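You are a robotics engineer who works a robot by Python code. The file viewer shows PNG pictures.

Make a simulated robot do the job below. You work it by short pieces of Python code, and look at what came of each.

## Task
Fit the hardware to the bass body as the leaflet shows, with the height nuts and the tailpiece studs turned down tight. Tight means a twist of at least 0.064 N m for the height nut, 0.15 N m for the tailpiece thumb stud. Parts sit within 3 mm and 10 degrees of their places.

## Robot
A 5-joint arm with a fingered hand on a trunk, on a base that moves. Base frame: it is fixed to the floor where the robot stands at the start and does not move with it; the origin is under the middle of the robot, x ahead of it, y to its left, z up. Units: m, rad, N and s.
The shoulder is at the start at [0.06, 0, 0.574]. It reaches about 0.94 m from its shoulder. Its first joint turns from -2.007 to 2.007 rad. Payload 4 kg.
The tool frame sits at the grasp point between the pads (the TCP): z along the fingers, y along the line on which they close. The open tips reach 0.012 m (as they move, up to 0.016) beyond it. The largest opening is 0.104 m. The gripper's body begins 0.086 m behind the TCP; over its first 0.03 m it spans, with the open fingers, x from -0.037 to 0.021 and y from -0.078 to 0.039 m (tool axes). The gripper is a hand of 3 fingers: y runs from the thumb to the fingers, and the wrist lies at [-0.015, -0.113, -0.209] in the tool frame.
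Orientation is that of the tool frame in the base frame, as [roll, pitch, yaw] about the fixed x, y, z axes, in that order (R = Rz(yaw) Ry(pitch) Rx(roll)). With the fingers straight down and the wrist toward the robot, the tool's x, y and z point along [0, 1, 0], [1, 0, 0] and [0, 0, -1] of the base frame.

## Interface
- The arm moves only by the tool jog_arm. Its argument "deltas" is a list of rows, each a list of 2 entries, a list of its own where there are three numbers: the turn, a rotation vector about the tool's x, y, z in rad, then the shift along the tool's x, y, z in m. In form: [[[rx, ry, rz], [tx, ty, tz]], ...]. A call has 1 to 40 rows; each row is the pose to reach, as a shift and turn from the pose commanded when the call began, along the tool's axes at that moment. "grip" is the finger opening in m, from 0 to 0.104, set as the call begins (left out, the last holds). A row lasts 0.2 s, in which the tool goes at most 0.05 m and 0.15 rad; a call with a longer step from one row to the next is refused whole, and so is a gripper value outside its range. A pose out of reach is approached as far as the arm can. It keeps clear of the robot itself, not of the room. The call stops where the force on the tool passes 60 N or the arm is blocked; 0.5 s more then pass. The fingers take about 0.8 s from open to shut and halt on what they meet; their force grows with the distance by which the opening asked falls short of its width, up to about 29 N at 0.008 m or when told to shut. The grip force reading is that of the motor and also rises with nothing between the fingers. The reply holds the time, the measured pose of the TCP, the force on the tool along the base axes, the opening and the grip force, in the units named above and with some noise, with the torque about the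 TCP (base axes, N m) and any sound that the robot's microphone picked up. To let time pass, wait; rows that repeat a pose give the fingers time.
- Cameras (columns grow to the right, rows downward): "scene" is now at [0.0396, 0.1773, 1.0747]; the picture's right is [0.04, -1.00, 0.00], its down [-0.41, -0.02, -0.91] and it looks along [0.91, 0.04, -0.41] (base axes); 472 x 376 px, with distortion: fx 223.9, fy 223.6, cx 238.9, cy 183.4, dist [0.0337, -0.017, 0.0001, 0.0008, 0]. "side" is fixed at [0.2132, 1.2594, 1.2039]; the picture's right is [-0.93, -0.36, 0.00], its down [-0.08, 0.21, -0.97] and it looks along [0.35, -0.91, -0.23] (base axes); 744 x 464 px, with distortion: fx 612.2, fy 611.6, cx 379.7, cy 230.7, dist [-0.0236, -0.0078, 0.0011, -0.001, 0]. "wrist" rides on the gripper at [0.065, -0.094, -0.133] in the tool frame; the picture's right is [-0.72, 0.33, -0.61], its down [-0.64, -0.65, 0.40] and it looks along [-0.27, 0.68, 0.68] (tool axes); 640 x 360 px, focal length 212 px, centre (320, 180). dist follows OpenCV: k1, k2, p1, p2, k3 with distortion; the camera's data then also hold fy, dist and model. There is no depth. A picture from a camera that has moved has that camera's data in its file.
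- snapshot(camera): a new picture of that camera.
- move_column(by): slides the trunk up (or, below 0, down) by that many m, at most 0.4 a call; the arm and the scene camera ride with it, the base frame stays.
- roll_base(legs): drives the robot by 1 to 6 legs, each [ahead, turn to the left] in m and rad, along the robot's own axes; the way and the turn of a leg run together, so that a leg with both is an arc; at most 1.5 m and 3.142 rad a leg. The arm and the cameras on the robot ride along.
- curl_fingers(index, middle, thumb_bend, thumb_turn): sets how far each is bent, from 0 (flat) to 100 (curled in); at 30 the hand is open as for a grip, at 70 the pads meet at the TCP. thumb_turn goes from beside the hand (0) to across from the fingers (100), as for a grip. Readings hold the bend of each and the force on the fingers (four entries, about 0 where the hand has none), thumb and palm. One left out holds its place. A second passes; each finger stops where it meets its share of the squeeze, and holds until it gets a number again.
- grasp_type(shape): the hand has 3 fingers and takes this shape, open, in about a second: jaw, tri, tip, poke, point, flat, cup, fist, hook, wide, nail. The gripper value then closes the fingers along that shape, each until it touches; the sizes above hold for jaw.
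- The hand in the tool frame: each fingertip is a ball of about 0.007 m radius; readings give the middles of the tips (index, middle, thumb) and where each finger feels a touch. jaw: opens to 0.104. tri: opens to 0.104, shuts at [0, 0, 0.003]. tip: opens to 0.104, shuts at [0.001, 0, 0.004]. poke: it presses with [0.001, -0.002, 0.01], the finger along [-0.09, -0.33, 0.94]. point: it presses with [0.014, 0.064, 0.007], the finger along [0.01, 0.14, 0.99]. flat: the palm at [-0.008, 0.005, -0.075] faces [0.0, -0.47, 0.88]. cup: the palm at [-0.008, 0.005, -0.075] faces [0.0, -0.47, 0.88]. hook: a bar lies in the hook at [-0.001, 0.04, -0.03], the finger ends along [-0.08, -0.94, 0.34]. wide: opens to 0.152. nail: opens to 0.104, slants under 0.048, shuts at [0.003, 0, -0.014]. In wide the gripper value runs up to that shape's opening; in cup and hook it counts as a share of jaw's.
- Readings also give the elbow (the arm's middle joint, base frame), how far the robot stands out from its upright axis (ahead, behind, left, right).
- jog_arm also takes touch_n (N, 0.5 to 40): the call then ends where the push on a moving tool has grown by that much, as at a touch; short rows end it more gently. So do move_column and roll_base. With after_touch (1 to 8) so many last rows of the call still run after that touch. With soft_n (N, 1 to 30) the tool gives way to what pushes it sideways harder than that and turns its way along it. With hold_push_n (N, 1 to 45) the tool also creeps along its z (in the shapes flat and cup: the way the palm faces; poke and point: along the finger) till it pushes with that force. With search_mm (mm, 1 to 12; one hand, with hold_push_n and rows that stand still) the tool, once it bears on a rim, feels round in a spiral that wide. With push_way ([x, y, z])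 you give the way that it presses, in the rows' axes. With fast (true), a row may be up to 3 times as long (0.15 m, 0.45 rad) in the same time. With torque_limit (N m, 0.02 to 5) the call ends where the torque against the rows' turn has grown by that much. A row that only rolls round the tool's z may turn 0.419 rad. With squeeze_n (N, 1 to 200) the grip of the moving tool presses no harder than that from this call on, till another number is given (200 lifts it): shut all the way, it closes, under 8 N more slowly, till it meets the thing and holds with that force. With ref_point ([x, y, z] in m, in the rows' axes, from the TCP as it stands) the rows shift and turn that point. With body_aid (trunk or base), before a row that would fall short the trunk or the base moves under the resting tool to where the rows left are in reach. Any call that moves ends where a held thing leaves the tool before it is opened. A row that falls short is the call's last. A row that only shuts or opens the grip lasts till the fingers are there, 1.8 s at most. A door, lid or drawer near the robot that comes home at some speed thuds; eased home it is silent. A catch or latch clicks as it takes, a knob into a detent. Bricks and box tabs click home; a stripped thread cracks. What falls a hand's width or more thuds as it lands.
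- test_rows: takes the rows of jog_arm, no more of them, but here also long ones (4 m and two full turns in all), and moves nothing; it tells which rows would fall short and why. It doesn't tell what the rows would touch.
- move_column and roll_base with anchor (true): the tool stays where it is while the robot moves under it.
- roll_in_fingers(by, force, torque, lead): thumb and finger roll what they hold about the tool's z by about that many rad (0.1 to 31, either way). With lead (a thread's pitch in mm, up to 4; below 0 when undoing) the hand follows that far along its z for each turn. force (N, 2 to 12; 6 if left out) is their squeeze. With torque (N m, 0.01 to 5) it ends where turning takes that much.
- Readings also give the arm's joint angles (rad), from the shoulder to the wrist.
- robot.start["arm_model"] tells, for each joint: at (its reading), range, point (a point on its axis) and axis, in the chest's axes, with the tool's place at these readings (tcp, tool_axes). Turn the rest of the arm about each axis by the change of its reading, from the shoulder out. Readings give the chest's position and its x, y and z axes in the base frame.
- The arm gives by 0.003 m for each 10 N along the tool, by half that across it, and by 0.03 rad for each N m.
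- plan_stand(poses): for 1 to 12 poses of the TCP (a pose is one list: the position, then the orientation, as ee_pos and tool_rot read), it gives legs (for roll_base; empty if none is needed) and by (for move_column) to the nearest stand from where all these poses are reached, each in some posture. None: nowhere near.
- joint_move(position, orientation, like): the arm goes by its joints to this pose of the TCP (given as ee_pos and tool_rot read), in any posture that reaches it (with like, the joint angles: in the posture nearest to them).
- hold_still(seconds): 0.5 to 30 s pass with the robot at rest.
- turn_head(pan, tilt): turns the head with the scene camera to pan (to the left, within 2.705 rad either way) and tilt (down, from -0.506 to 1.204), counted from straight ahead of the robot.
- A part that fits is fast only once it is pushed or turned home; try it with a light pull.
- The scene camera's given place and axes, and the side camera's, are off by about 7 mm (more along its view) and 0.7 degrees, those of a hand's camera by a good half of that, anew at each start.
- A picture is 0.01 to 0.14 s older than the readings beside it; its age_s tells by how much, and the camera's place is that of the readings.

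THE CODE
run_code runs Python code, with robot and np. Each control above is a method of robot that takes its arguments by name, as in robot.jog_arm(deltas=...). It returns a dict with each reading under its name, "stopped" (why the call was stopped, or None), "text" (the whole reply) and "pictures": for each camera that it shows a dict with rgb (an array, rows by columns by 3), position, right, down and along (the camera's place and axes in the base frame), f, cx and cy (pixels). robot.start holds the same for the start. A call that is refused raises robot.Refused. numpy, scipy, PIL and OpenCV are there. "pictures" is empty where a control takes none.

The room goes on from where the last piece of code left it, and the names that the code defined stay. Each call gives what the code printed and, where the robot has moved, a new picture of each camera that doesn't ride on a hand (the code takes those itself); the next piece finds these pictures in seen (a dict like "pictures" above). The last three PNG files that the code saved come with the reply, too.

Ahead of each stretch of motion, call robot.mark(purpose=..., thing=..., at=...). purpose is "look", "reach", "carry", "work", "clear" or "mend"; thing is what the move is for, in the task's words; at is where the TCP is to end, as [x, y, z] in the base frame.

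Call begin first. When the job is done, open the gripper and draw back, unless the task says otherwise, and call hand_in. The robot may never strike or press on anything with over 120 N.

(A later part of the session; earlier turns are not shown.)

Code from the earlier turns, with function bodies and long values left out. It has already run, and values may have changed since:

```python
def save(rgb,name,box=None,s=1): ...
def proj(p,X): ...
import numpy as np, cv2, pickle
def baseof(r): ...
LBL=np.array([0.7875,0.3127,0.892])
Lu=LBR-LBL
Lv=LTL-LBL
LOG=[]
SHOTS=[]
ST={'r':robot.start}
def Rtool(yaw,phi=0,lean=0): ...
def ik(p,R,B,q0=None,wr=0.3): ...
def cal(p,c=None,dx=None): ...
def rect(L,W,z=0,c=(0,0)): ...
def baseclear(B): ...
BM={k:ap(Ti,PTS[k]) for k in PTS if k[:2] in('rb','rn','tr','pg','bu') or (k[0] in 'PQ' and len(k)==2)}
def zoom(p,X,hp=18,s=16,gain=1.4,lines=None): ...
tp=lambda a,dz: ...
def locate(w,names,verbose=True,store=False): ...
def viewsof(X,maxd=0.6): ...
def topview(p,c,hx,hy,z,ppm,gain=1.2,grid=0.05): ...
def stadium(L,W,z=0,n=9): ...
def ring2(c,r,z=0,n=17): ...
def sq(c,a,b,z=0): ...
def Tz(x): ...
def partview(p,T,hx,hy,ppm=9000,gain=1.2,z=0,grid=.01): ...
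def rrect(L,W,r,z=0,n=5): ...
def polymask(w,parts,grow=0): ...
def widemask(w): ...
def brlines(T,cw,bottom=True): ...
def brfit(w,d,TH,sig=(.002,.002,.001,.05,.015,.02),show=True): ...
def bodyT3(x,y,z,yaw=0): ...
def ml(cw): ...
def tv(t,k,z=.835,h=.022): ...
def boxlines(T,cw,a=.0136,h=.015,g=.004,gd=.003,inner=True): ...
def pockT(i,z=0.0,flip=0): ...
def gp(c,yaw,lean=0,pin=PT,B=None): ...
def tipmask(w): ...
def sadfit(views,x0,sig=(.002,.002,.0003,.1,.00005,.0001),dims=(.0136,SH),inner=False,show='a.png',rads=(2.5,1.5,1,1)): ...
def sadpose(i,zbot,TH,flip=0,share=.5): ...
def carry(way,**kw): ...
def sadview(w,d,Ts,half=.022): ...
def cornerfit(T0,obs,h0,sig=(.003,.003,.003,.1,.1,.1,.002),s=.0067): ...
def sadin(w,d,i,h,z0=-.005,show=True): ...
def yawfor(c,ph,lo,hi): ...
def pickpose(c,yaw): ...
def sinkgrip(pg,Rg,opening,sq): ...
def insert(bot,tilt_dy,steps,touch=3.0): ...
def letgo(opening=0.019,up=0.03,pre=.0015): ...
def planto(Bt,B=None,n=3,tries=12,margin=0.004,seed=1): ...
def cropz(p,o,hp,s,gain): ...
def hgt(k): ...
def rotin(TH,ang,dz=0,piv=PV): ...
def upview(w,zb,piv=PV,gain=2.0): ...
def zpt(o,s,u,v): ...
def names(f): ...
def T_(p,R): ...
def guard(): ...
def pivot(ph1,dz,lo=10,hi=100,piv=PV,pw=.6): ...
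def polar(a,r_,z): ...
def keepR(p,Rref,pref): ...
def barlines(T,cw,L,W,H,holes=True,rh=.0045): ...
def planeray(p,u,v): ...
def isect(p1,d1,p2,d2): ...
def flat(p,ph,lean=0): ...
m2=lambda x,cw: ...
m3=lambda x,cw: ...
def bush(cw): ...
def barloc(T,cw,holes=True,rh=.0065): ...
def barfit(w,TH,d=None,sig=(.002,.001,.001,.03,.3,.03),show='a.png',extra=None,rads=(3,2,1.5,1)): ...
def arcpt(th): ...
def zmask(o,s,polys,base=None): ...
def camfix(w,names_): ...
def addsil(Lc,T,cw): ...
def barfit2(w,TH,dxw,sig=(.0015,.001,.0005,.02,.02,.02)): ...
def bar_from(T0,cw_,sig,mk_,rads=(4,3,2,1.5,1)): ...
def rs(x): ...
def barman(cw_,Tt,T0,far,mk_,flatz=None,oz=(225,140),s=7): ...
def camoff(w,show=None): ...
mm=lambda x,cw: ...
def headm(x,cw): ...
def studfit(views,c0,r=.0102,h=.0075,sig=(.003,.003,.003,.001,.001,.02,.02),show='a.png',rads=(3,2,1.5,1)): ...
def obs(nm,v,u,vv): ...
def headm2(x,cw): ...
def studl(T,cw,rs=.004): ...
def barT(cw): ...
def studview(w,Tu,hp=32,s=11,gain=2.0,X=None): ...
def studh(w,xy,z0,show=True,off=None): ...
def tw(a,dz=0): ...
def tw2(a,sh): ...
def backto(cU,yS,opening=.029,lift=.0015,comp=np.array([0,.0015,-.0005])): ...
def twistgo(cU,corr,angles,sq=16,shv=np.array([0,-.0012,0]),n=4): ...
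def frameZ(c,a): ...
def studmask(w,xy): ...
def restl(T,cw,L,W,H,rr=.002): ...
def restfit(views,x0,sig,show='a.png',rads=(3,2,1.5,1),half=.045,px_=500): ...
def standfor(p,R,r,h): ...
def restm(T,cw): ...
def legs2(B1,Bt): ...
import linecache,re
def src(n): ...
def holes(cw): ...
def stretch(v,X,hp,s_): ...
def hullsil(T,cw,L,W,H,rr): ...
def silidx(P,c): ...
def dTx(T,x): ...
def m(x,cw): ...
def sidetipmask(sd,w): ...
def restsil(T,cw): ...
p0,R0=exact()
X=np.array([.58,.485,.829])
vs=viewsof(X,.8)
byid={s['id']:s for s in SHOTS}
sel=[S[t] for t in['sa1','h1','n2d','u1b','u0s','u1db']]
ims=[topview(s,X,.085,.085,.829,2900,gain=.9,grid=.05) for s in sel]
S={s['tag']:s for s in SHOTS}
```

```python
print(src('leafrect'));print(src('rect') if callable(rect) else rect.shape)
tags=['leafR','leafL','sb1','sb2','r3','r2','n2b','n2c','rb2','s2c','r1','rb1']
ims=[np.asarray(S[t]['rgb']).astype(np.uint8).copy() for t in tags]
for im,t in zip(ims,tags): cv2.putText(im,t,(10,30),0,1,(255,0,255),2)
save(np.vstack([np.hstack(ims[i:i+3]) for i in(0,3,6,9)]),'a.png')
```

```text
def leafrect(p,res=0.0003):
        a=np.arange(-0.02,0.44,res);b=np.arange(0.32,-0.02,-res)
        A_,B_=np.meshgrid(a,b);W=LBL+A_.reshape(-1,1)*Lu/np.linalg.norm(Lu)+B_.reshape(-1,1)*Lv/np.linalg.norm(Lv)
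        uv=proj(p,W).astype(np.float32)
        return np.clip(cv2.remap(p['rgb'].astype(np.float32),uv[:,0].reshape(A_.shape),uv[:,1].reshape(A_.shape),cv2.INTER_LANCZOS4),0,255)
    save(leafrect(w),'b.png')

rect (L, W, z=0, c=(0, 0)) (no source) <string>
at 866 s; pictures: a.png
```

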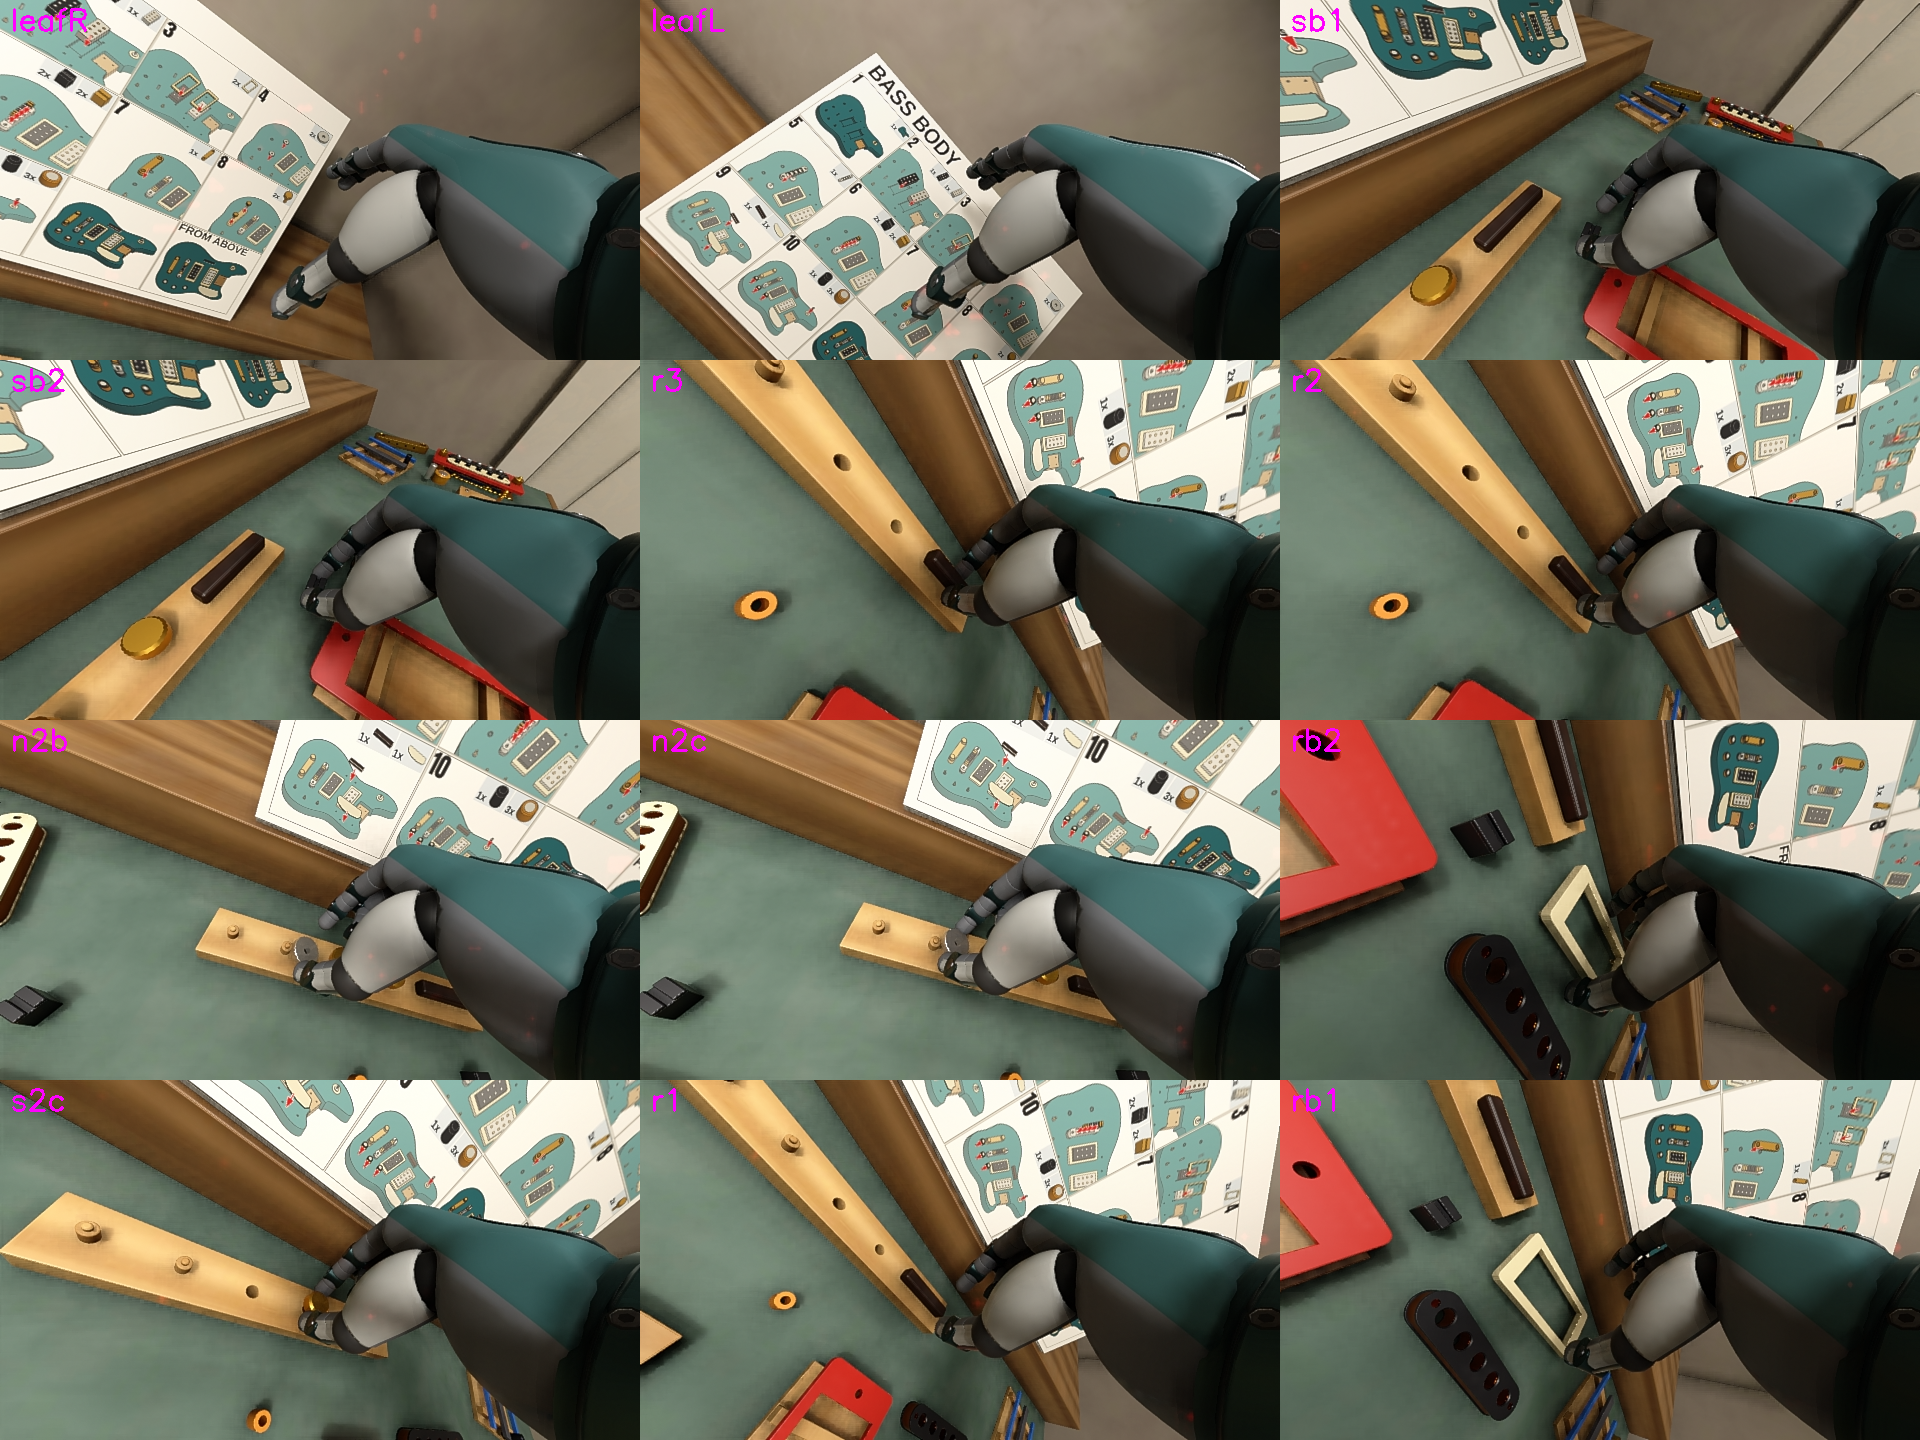

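```python
def leafv(p,a0,a1,b0,b1,res=.0002):
    a=np.arange(a0,a1,res);b=np.arange(b1,b0,-res)
    A_,B_=np.meshgrid(a,b);W=LBL+A_.reshape(-1,1)*Lu/np.linalg.norm(Lu)+B_.reshape(-1,1)*Lv/np.linalg.norm(Lv)
    uv=proj(cal(p),W).astype(np.float32)
    return np.clip(cv2.remap(p['rgb'].astype(np.float32),uv[:,0].reshape(A_.shape),uv[:,1].reshape(A_.shape),cv2.INTER_LANCZOS4),0,255).astype(np.uint8)
ims=[leafv(S[t],-.01,.43,-.005,.10,.00025) for t in['leafR','sb1','sb2','rb2']]
save(np.vstack(ims),'a.png')
ims=[leafv(S[t],-.01,.43,-.005,.10,.00025) for t in['leafL','n2b','r3','s2c']]
save(np.vstack(ims),'b.png')
```

```text
at 866 s; pictures: a.png, b.png
```

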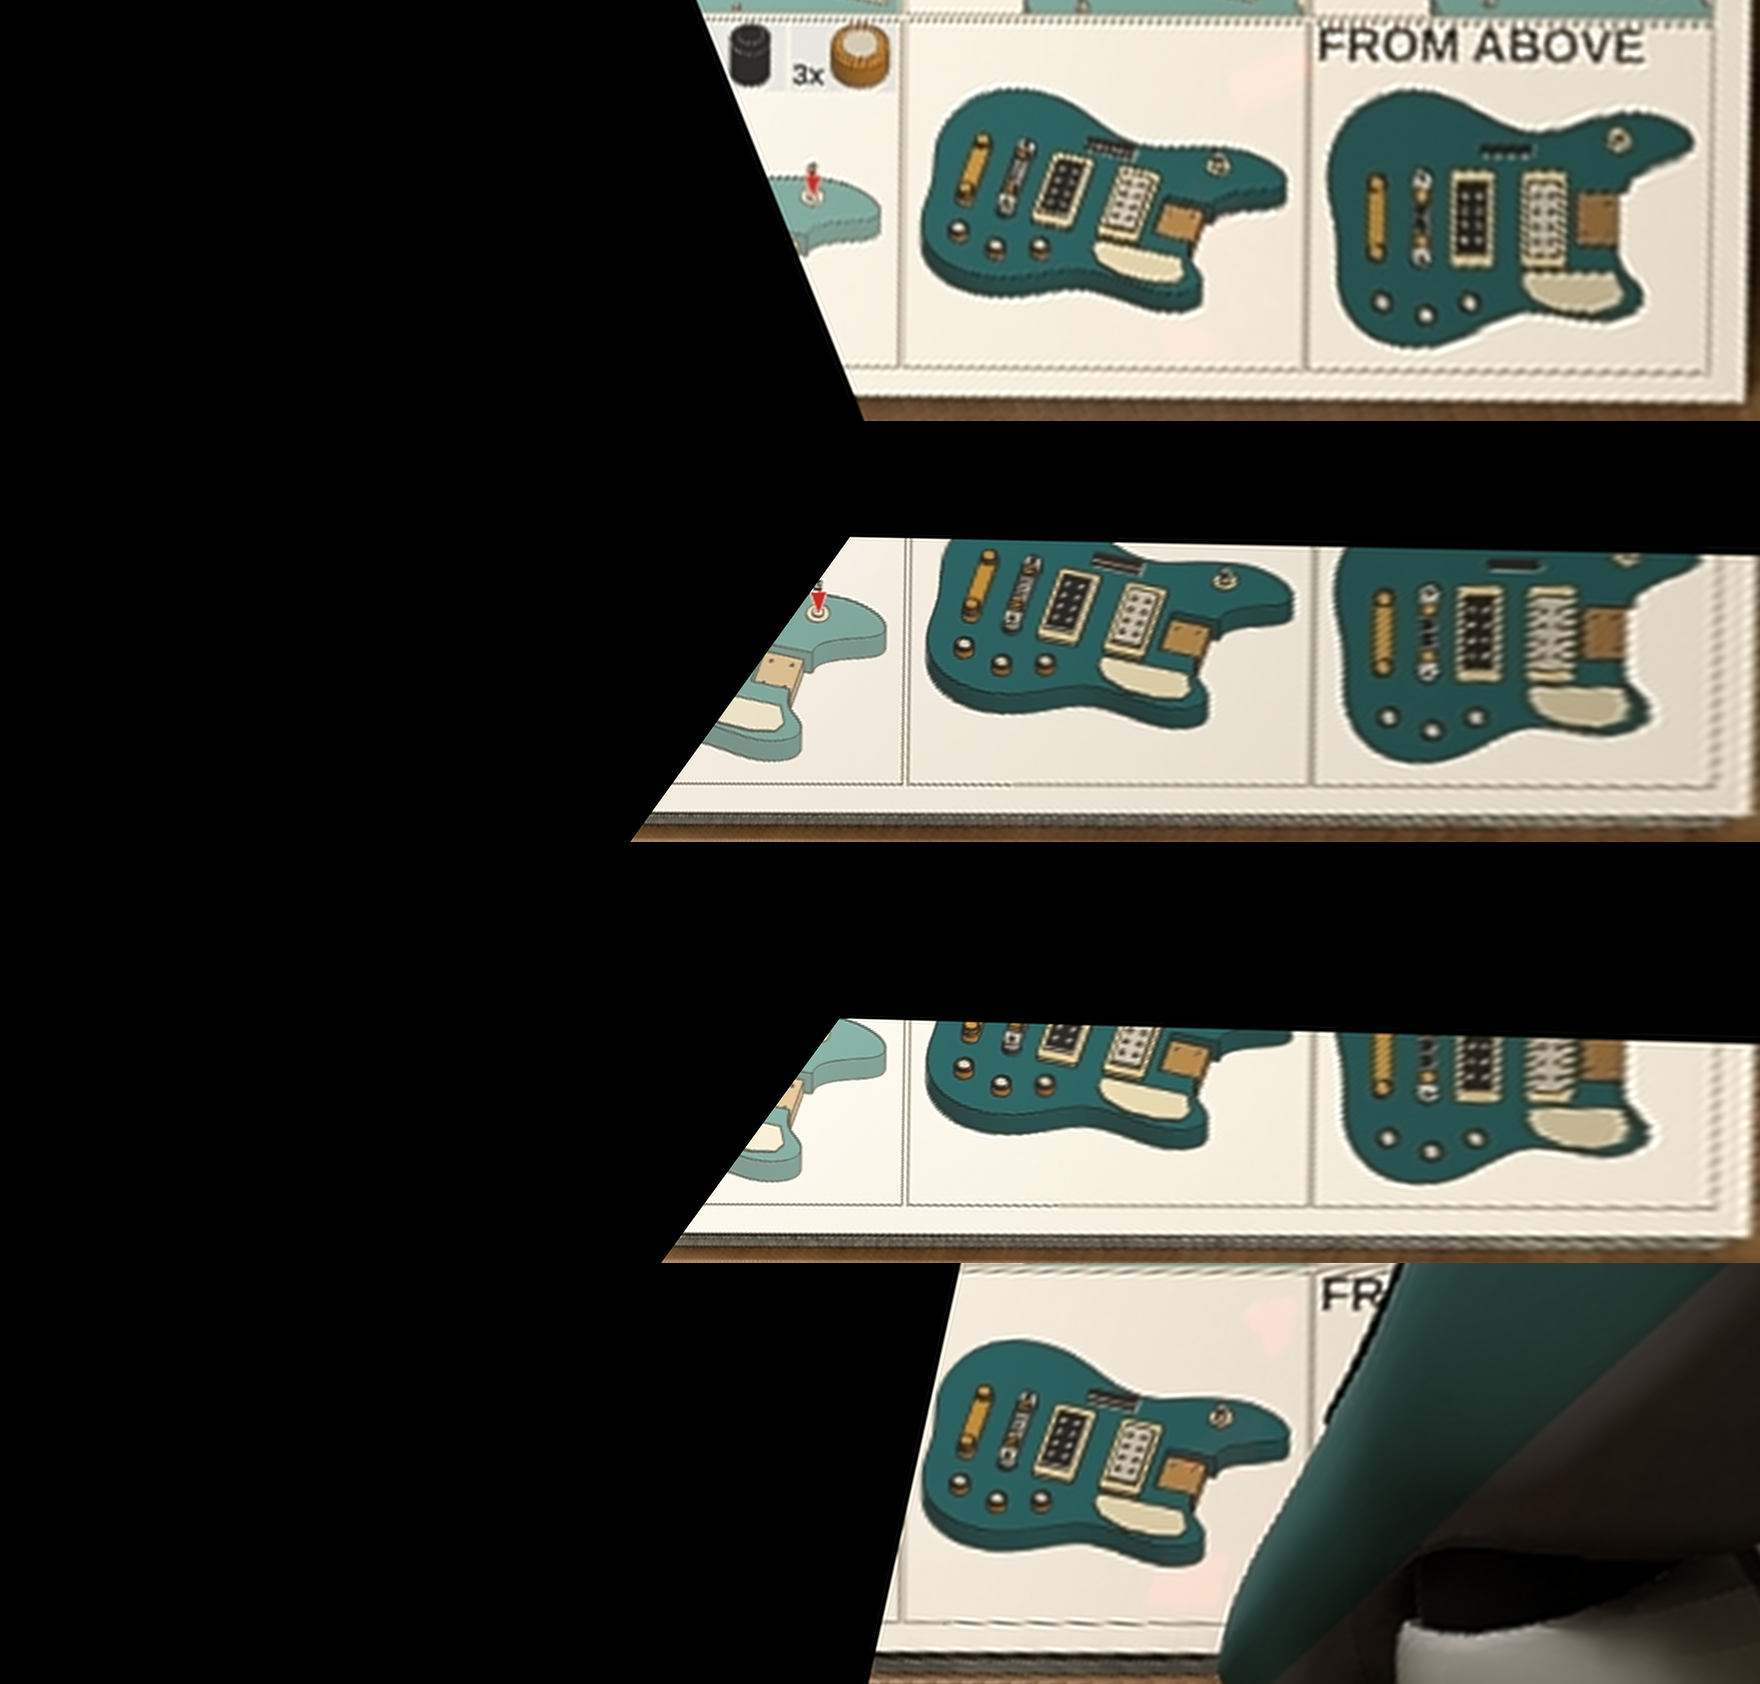

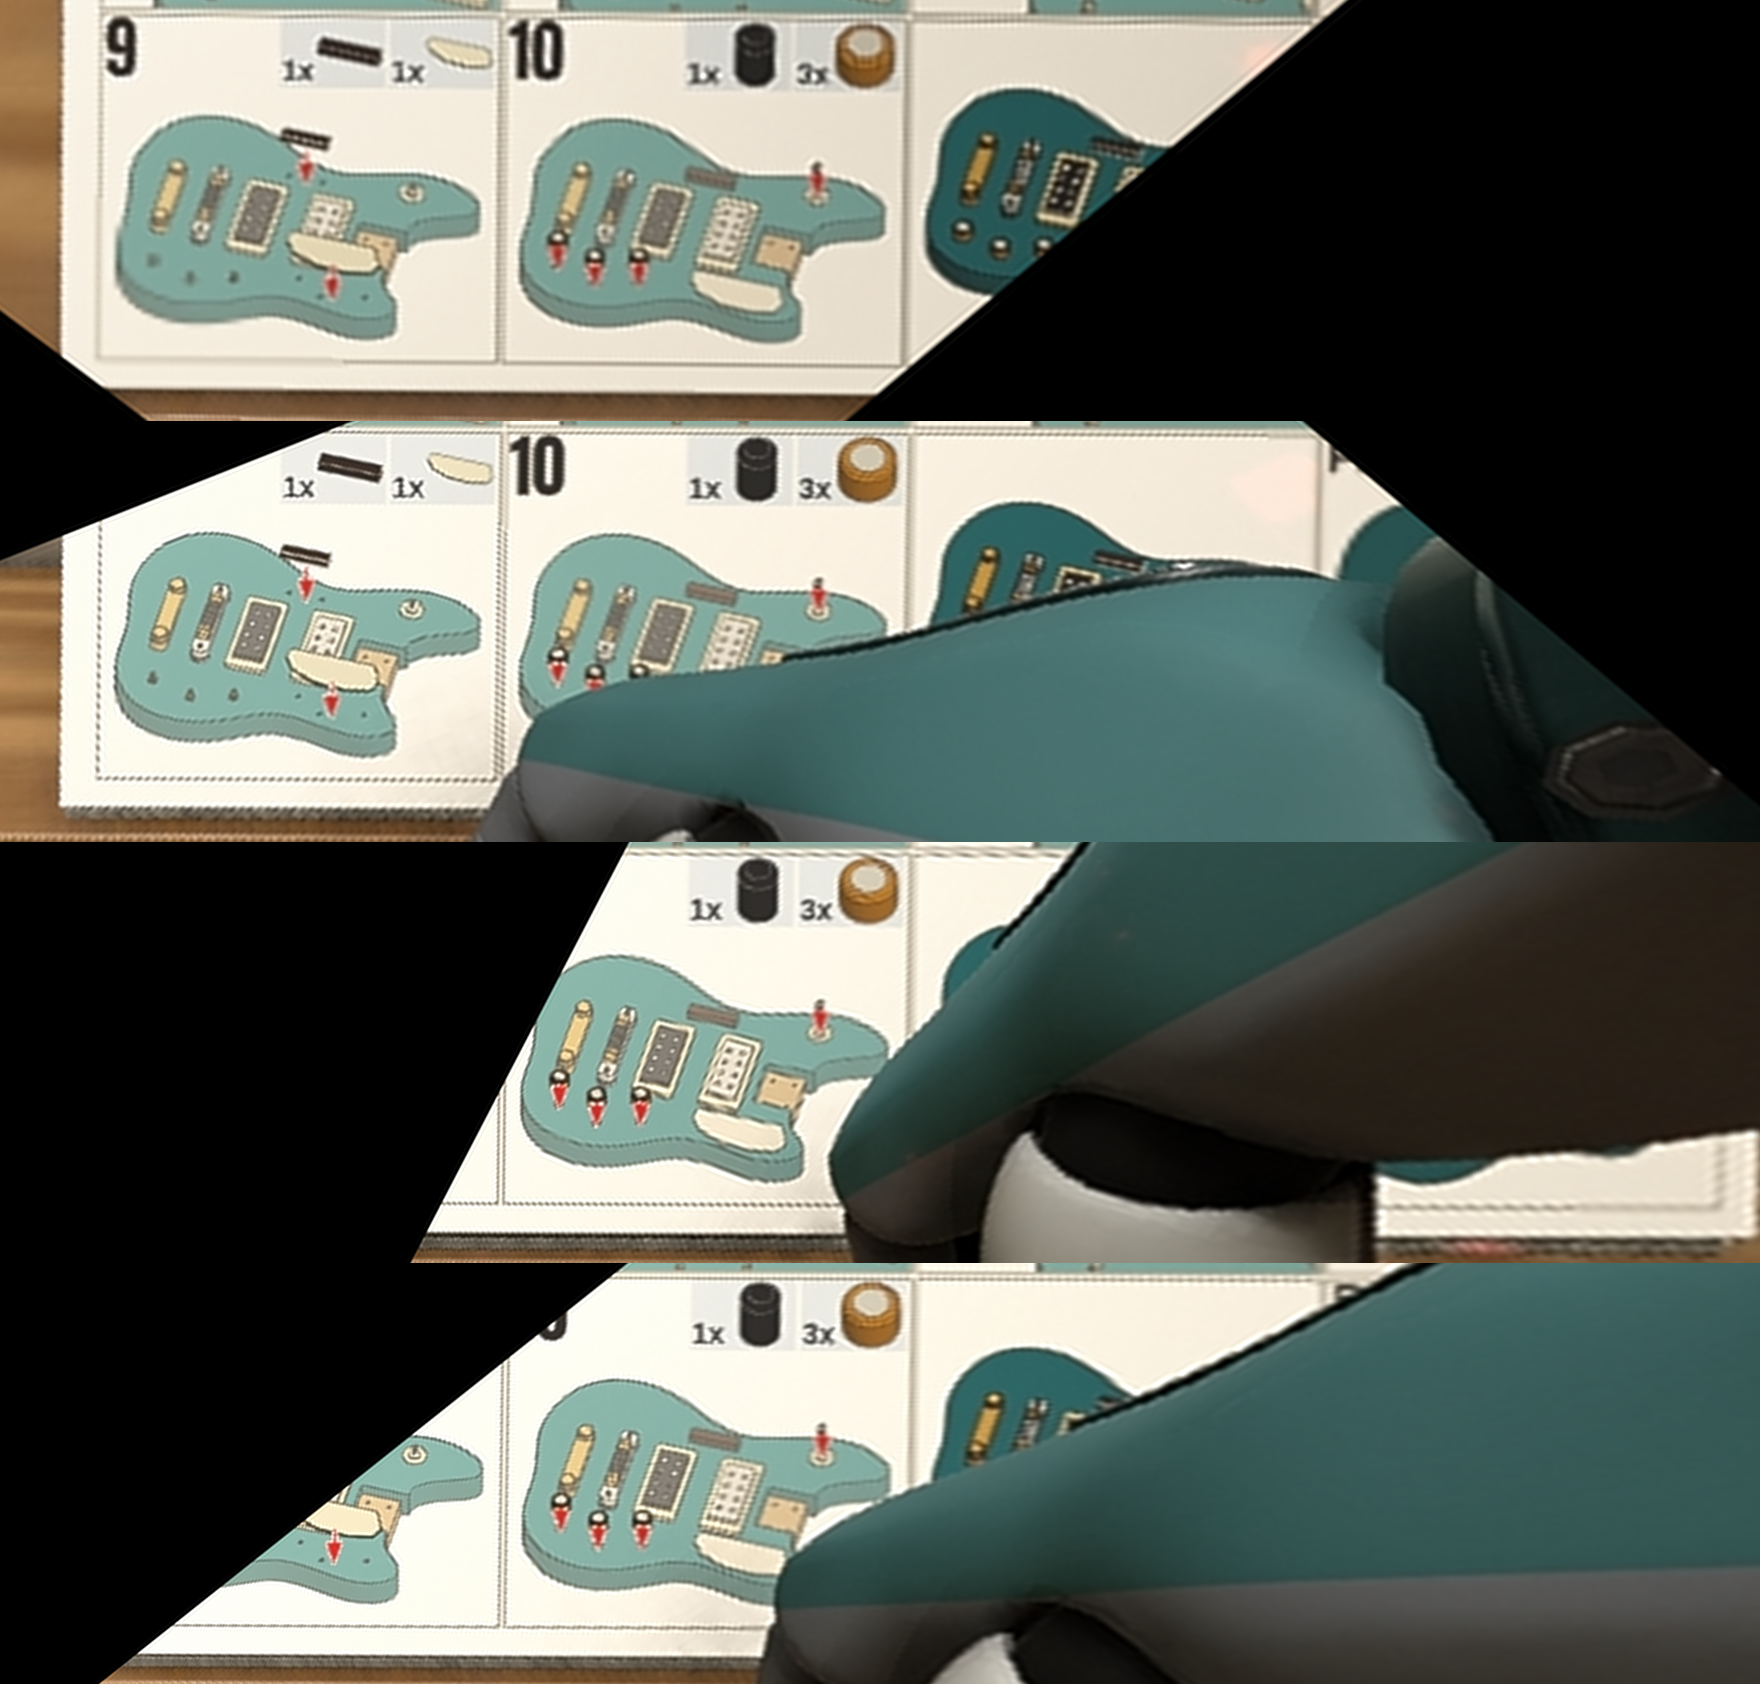

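```python
def nb(a,b,maxn=8):
    Xl=LBL+a*Lu/np.linalg.norm(Lu)+b*Lv/np.linalg.norm(Lv);return [(v[0],v[2]) for v in viewsof(Xl,.5)[:maxn]]
print(nb(.072,.028),nb(.175,.028),nb(.275,.034),nb(.385,.028))
ims=[leafv(S[t],a-.03,a+.03,b-.02,b+.025,.0001) for t,a,b in[('s2c',.072,.028),('n2b',.072,.028),('n2c',.072,.028),('r3',.175,.028),('sb1',.175,.028),('sb2',.175,.028),('sb1',.275,.034),('sb2',.275,.034),('rb2',.275,.034)]]
ims=[i[:450,:600] for i in ims]
save(np.vstack([np.hstack(ims[i:i+3]) for i in(0,3,6)]),'a.png')
```

```text
[(np.float64(0.62), 's2c'), (np.float64(0.74), 's2d'), (np.float64(0.76), 'n1c'), (np.float64(0.76), 's1c'), (np.float64(0.77), 'n1d'), (np.float64(0.78), 'n2c'), (np.float64(0.78), 's2a'), (np.float64(0.81), 'n1b')] [(np.float64(0.48), 'sb1'), (np.float64(0.77), 'r3'), (np.float64(0.81), 'r2'), (np.float64(0.83), 's2c'), (np.float64(0.84), 'n2c'), (np.float64(0.85), 'r4'), (np.float64(0.85), 'u0w'), (np.float64(0.87), 'n2b')] [(np.float64(0.72), 'sb2'), (np.float64(0.78), 'sb1'), (np.float64(0.81), 'rb2'), (np.float64(0.89), 'n2c'), (np.float64(0.93), 'n2b'), (np.float64(0.94), 'rb1'), (np.float64(0.97), 'r3'), (np.float64(1.01), 'r2')] [(np.float64(0.93), 'gC4'), (np.float64(0.99), 'gC1'), (np.float64(1.0), 'rb2'), (np.float64(1.0), 'n2b'), (np.float64(1.07), 'sb2'), (np.float64(1.13), 'sb1'), (np.float64(1.14), 'rb1'), (np.float64(1.18), 'n2a')]
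at 866 s; pictures: a.png
```

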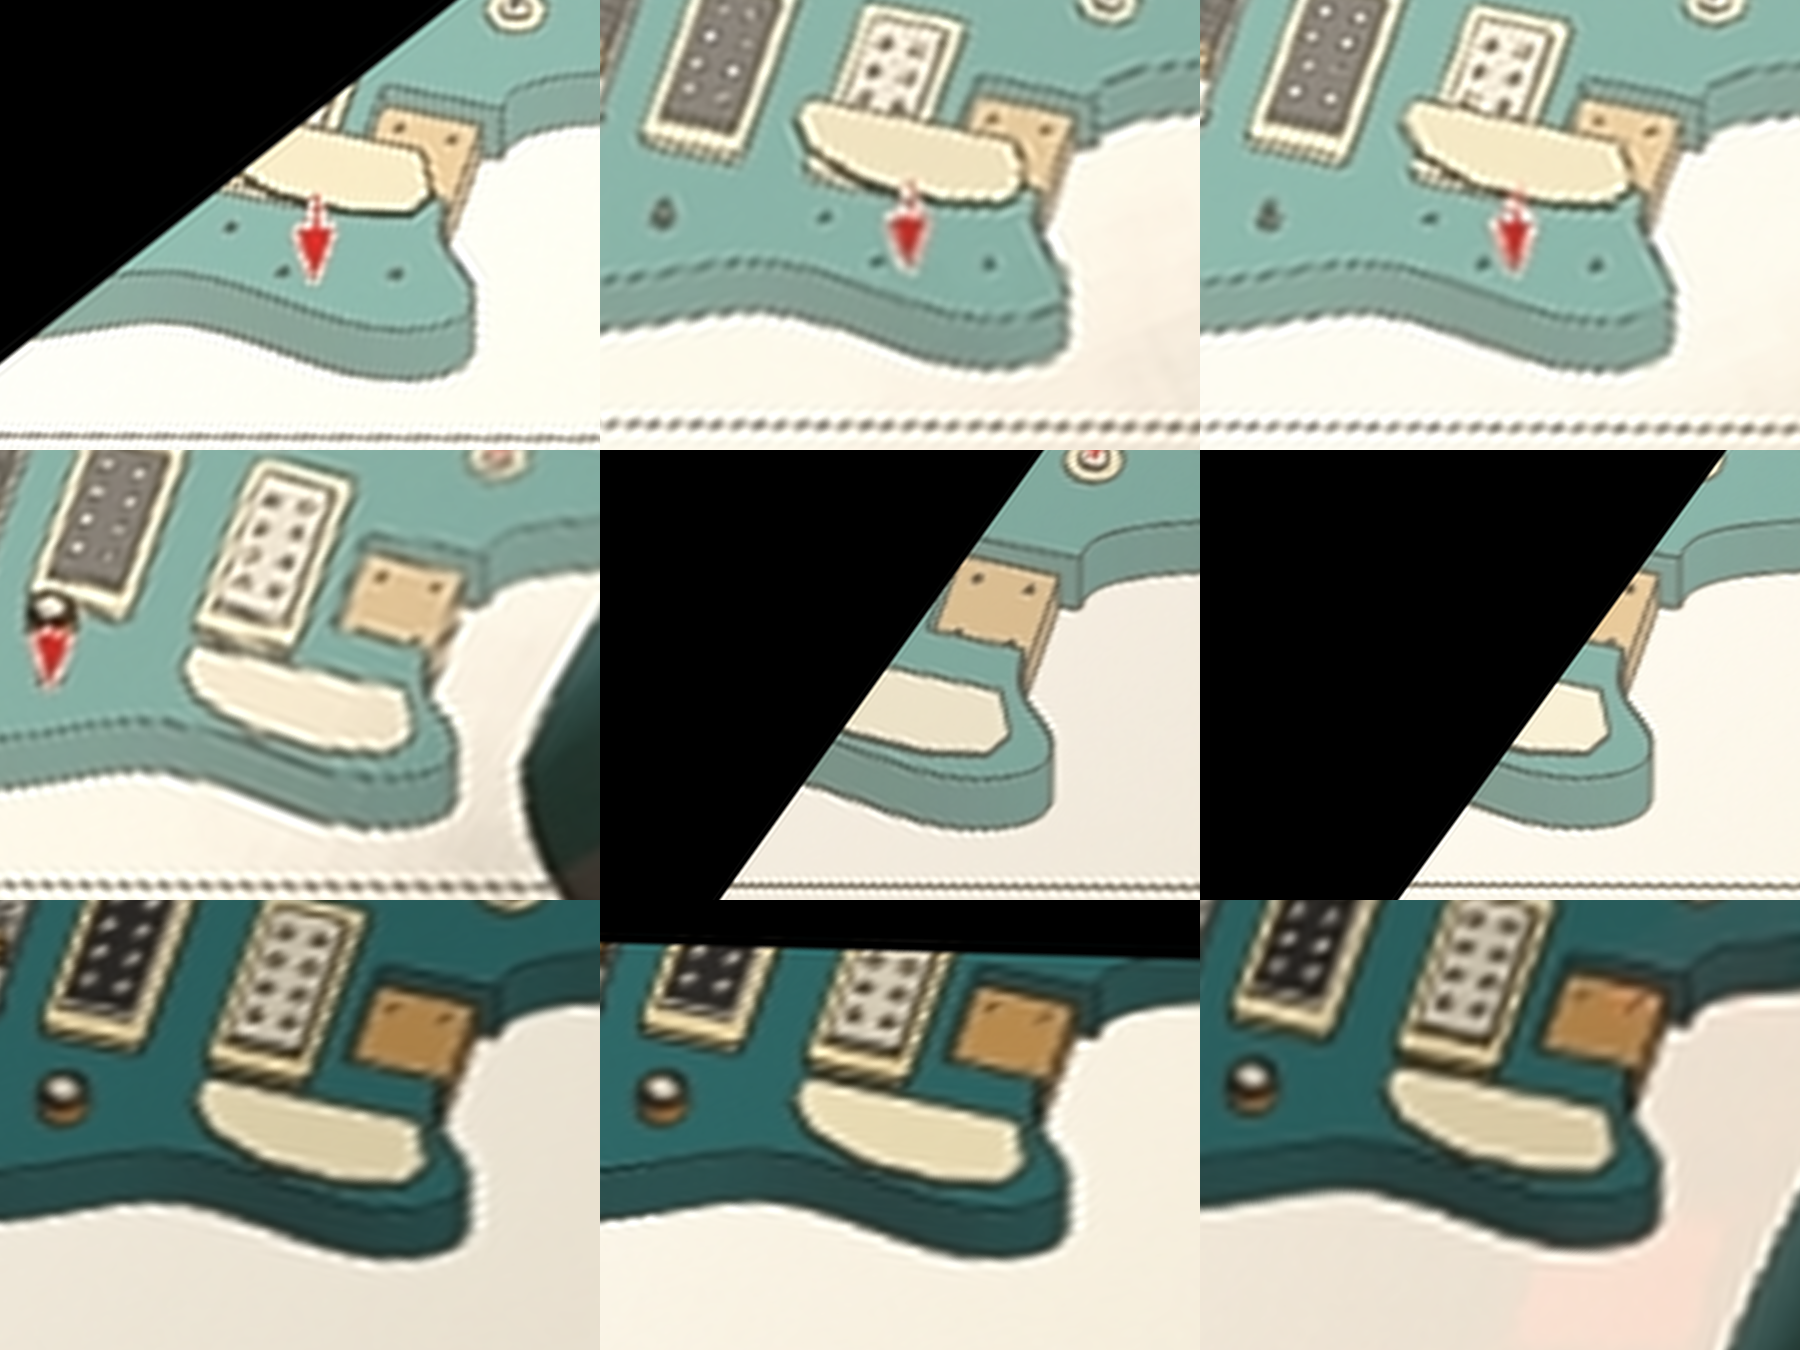

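```python
res_=.00005
A9=leafv(S['s2c'],.072-.014,.072+.026,.028-.016,.028+.022,res_)[:760,:800]
A10=leafv(S['sb1'],.175-.016,.175+.024,.028-.016,.028+.022,res_)[:760,:800]
A10b=leafv(S['sb2'],.175-.016,.175+.024,.028-.016,.028+.022,res_)[:760,:800]
save(np.hstack([A9,A10]),'a.png')
# outline of the real plate
h1,sa1=S['h1'],S['sa1']
im1=topview(h1,X,.07,.04,.829,7000,gain=.9,grid=.01);im2=topview(sa1,X,.07,.04,.829,7000,gain=.9,grid=.01);im3=topview(S['u1db'],X,.07,.04,.829,7000,gain=.9,grid=.01)
save(np.hstack([im1,im2,im3]),'b.png')
```

```text
at 866 s; pictures: a.png, b.png
```

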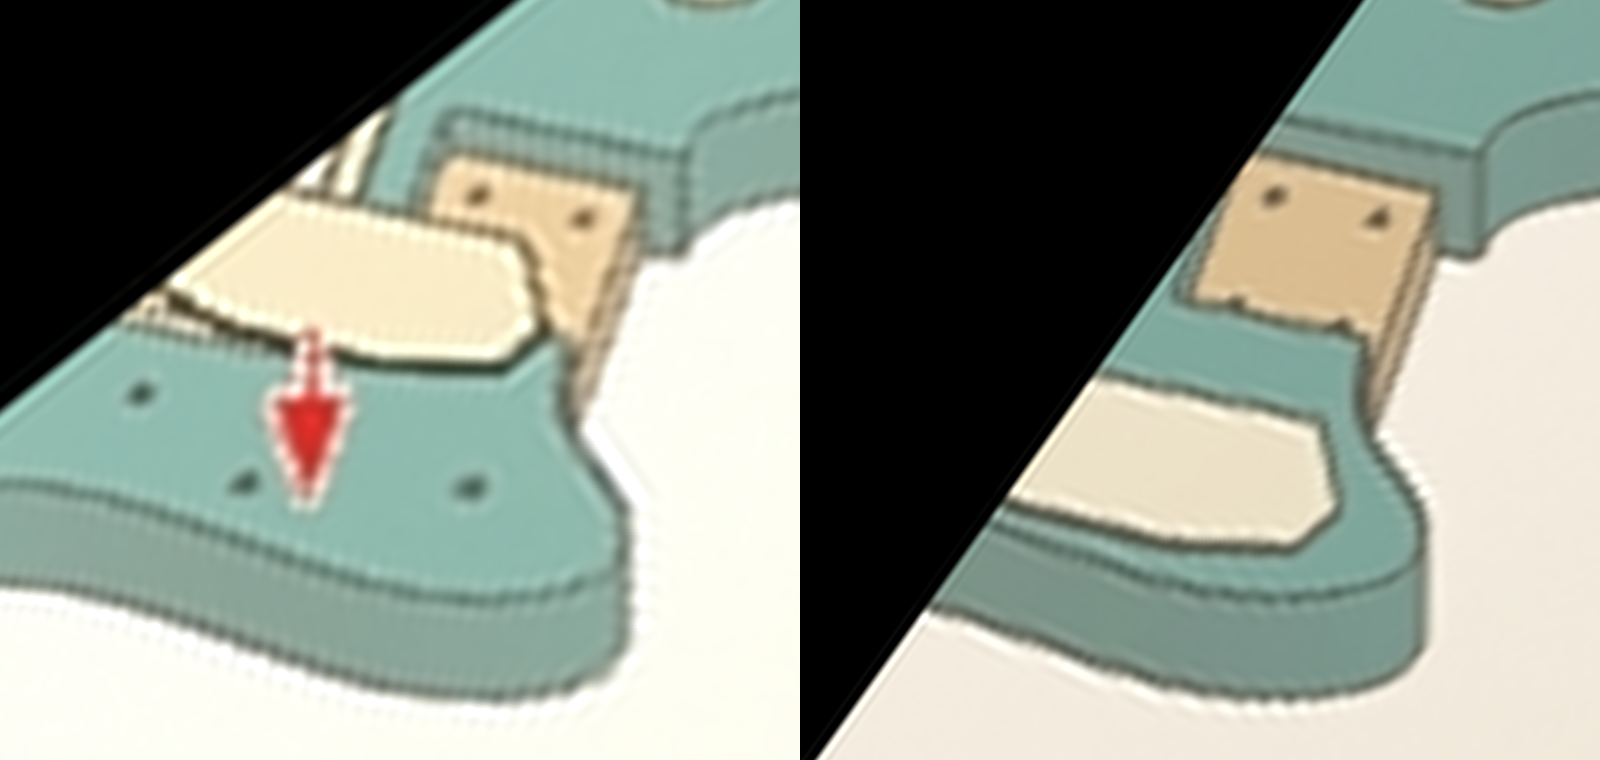

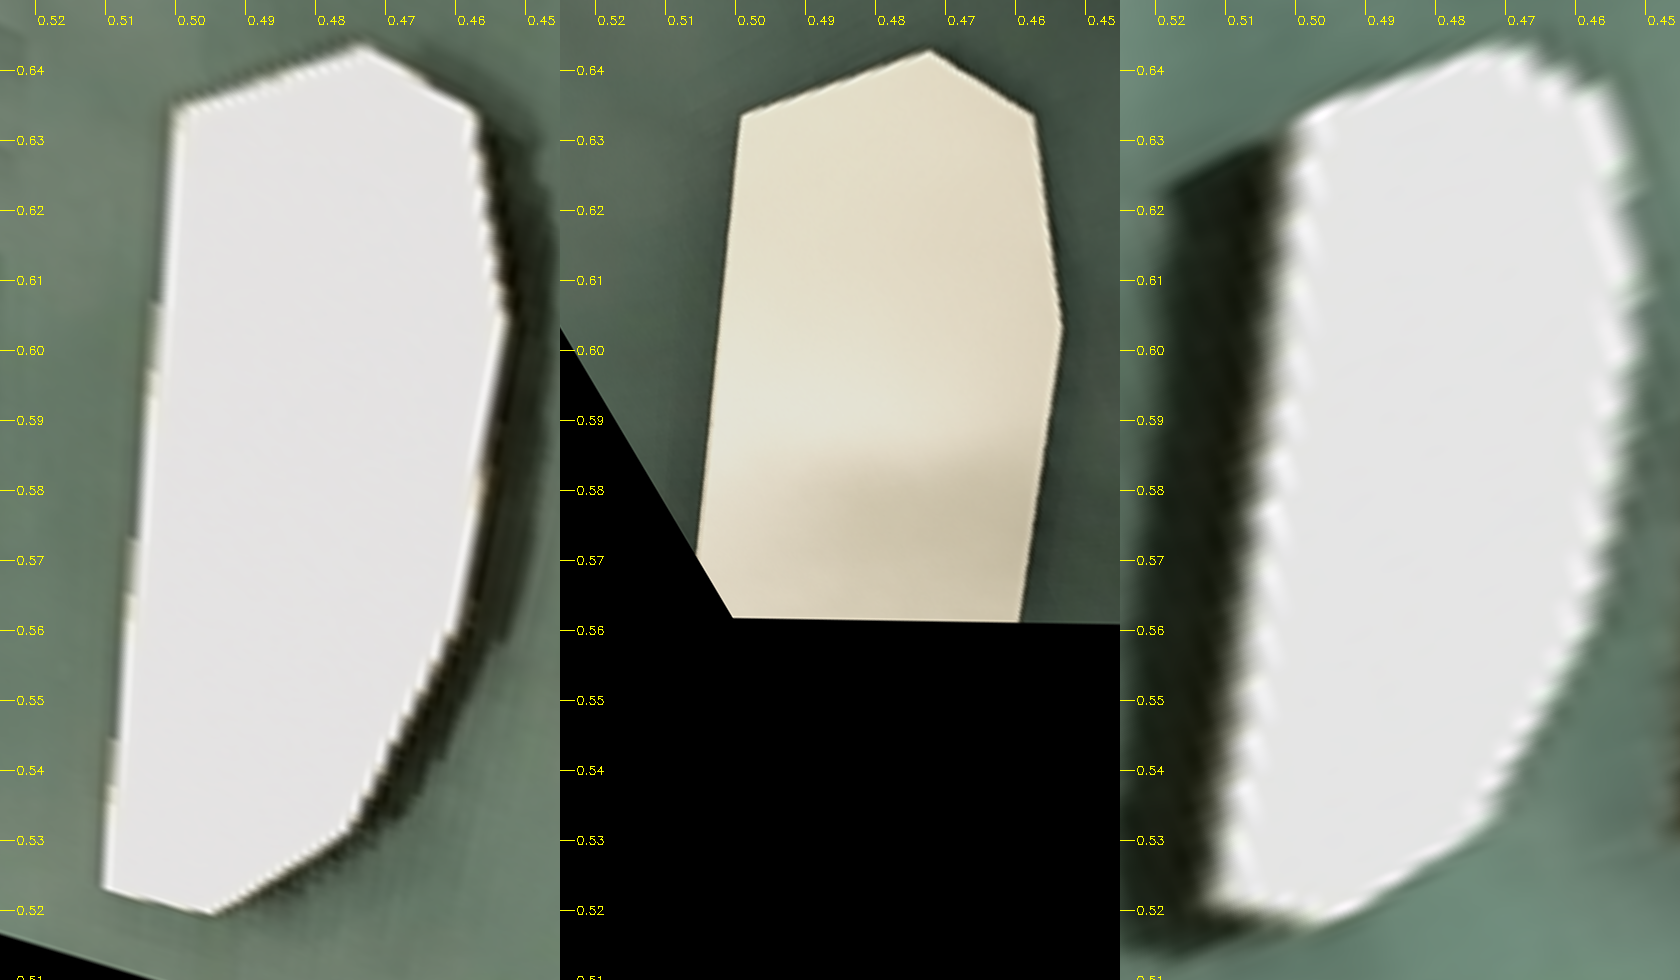

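```python
from scipy.optimize import least_squares
from scipy.ndimage import map_coordinates,gaussian_filter
PGm=np.array([[0,0],[0,-111.7],[-26.1,-123.3],[-42.3,-115.2],[-49.5,-85.9],[-46.6,-41.8],[-34.8,-11.6],[-16.3,2.2]])
def gray(a): return np.asarray(a,float).mean(2)
def blob(G,u,v,r=16):
    g=gaussian_filter(G,2);ys,xs=np.mgrid[int(v)-r:int(v)+r+1,int(u)-r:int(u)+r+1];p=g[ys,xs];wgt=np.clip(np.median(p)-p-.35*(np.median(p)-p.min()),0,None);return np.array([(xs*wgt).sum(),(ys*wgt).sum()])/wgt.sum()
G9,G10=gray(A9),gray(A10)
H9=np.array([blob(G9,*u) for u in[(141,394),(244,484),(469,487)]]);print(H9)
# register A10 on A9 by the horn's outline and the neck pocket
M=np.zeros((760,800),np.uint8);M[590:730,330:660]=1;M[100:260,500:780]=1;M[480:600,600:660]=1
def dog(G): return (gaussian_filter(G,4)-gaussian_filter(G,14)).astype(np.float32)
Wm=np.array([[1,0,-4],[0,1,1]],np.float32)
best=[]
D9,D10=dog(G9),dog(G10);ys,xs=np.nonzero(M)
def e(x): 
    a=map_coordinates(D10,[ys+x[1]+x[3]*(ys-450)*1e-2,xs+x[0]+x[2]*(ys-450)*1e-2],order=1);b=D9[ys,xs];return a/a.std()-b/b.std()
s=least_squares(e,[-4,1,0,0],diff_step=None,x_scale=1.,jac='3-point');print(s.x,np.sqrt(np.mean(s.fun**2)))
H10=H9+np.c_[s.x[0]+s.x[2]*(H9[:,1]-450)*1e-2,s.x[1]+s.x[3]*(H9[:,1]-450)*1e-2]
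HB=np.array([BM[k][:2]*1e3 for k in['pg_a','pg_b','pg_c']]);print(HB)
def orth(x,P):
    sc,az,el=x[:3];P=np.atleast_2d(P);z=P[:,2] if P.shape[1]>2 else 0
    return np.c_[x[3]+sc*(P[:,0]*np.sin(az)-P[:,1]*np.cos(az)),x[4]-sc*(np.sin(el)*(P[:,0]*np.cos(az)+P[:,1]*np.sin(az))+np.cos(el)*z)]
so=least_squares(lambda x:(orth(x,HB)-H10).ravel(),[3.9,.27,.87,0,0]);print(so.x[0],np.degrees(so.x[1:3]),so.fun)
im=cv2.resize(A10,None,fx=2,fy=2,interpolation=cv2.INTER_CUBIC)
for z,c in[(0,(0,0,255)),(2.5,(255,0,255))]:
    uv=orth(so.x,np.c_[PGm+[-66,-64.5],np.full(8,z)]);cv2.polylines(im,[(uv*2+.5).round().astype(np.int32)],True,c,1)
for h in H10: cv2.circle(im,tuple((h*2).round().astype(int)),8,(255,0,0),1)
save(im[600:1300,200:1400],'a.png')
```

```text
[[140.8503 393.6976]
 [245.9034 483.044 ]
 [471.9509 487.8564]]
[-3.5425 -0.3491  0.0819 -0.1937] 0.39223796
[[ -80.0316  -78.2926]
 [-102.0602 -112.351 ]
 [ -88.1092 -168.396 ]]
3.914650090886028 [15.6156 48.5518] [-0.0271  0.001   0.0397 -0.0201 -0.0126  0.019 ]
at 866 s; pictures: a.png
```

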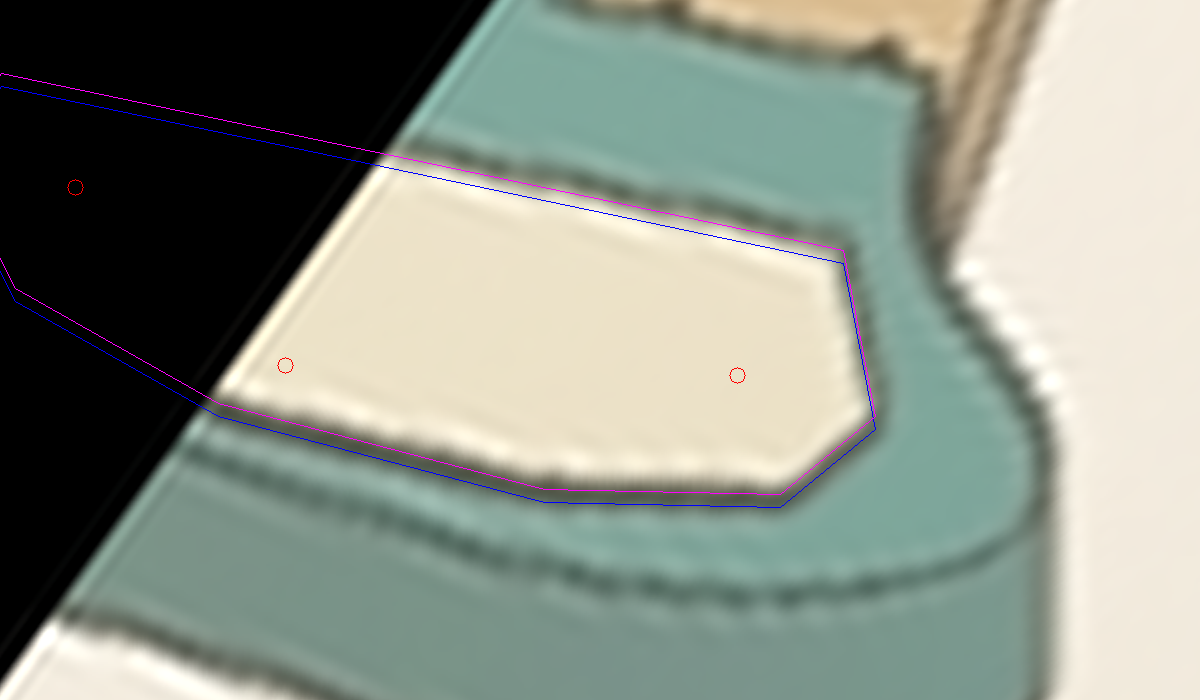

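```python
am=robot.start['arm_model'];print(am if len(str(am))<2500 else str(am)[:2500])
PGo=np.array([-65.6,-64.6])
PGb=(PGm+PGo)*1e-3            # outline in the body frame
def polycent(P):
    x,y=P[:,0],P[:,1];c=x*np.roll(y,-1)-np.roll(x,-1)*y;return np.array([((x+np.roll(x,-1))*c).sum(),((y+np.roll(y,-1))*c).sum()])/(3*c.sum())
cg=polycent(PGb);print('centroid',cg*1e3,'pegs',HB.mean(0))
# fingertips against opening in the tip shape
rows=[]
for e in LOG:
    if isinstance(e,dict) and e.get('shape')=='tip' and 'fingertips' in e and e['grip_force']<1.5: rows.append((e['finger_gap'],*np.array(e['fingertips'])[0],*np.array(e['fingertips'])[2]))
rows=np.array(sorted(rows));
for g in np.arange(0,.1,.005):
    k=(rows[:,0]>=g)&(rows[:,0]<g+.005)
    if k.any(): print(k.sum(),(rows[k].mean(0)*1e3).round(1))
```

```text
{'at': [-1.2315, -0.30997, 0.0, 1.23918, 0.0, 1.06744, 0.04259], 'range': [[-1.95477, 1.95477], [-0.31416, 2.70526], [0.0, 0.0], [0.03491, 2.56563], [0.0, 0.0], [-2.00713, 2.00713], [-3.00197, 3.00197]], 'point': [[0.06, -0.0001, -0.0999], [0.06, -0.0001, 0.0001], [0.0497, -0.0294, 0.097], [0.0374, -0.0642, 0.3347], [0.0602, 0.0005, 0.4325], [0.1245, 0.1826, 0.5769], [0.1458, 0.2427, 0.5479]], 'axis': [[0.0, 0.0001, -1.0], [-0.943, 0.3329, 0.0001], [0.0, 0.0, 0.0], [-0.943, 0.3329, 0.0001], [0.0, 0.0, 0.0], [-0.943, 0.3329, 0.0001], [0.3031, 0.8588, -0.413]], 'slides': [False, False, False, False, False, False, False], 'tcp': [0.1755, 0.3768, 0.4481], 'tool_axes': [[-0.9363, 0.3492, 0.0388], [0.3242, 0.8163, 0.4781], [0.1352, 0.4602, -0.8774]]}
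centroid [ -87.9454 -126.8974] pegs [ -90.067  -119.6799]
1 [ 14.6  -0.3  12.8   4.3   0.  -13.6   2.8]
5 [ 18.7   0.1  17.1   3.7   0.1 -17.3   3.2]
12 [ 21.7   1.5  17.8   4.   -1.1 -19.    2.9]
17 [ 26.7   0.6  20.3   4.   -0.4 -21.6   3. ]
22 [ 32.4   0.2  22.9   4.3   0.  -23.8   2.9]
8 [ 36.5   0.1  24.7   3.9  -0.1 -25.4   3. ]
2 [ 43.3  -0.1  30.1   4.    0.1 -31.4   3. ]
5 [ 47.3  -0.7  30.8   3.9   0.1 -31.9   3. ]
2 [ 58.4   0.   36.2   3.6   0.6 -37.4   2. ]
1 [ 64.3   0.1  38.8   4.1  -0.1 -39.5   3.5]
6 [ 67.5  -0.   39.9   4.5   0.6 -40.5   3.1]
9 [ 96.7   0.4  56.4   3.1   0.3 -57.8   2.3]
at 866 s; pictures: none, as the robot has not moved
```

```python
B=baseof(ST['r'])
LIM=np.array([[-1.95,1.95],[-.31,2.70],[.035,2.565],[-2.0,2.0],[-3,3]])
for cz in(.93,.971,1.03,1.1,1.2):
    Bx=np.array([0,0,0,cz])
    for z in(.83,.90,.95):
        ok=[]
        for r_ in np.arange(.3,.92,.005):
            p=np.array([.06+r_,0,z]);q,e1,e2=ik(p,Rtool(0),Bx)
            if e1<3e-4 and e2<3e-3 and (q>LIM[:,0]).all() and (q<LIM[:,1]).all(): ok.append((r_,q))
        print(cz,z,'r %.3f..%.3f'%(ok[0][0],ok[-1][0]),ok[0][1].round(2),ok[-1][1].round(2))
print(src('baseclear'));
for b in[(.15,-.07,1.57),(.2,-.07,1.57),(.15,-.12,1.57),(.15,-.15,1.57),(.15,-.05,.9),(.1,.5,1.57),(.15,.5,1.57),(.06,1.0,1.57),(.06,1.0,1.1),(.05,1.0,.8),(.08,1.0,.8)]: print(b,round(baseclear(np.r_[b,.971]),3))
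```

```text
Traceback (most recent call last):
  File "code323", line 11, in <module>
    print(cz,z,'r %.3f..%.3f'%(ok[0][0],ok[-1][0]),ok[0][1].round(2),ok[-1][1].round(2))
                               ~~^^^
IndexError: list index out of range
at 866 s; pictures: none, as the robot has not moved
```

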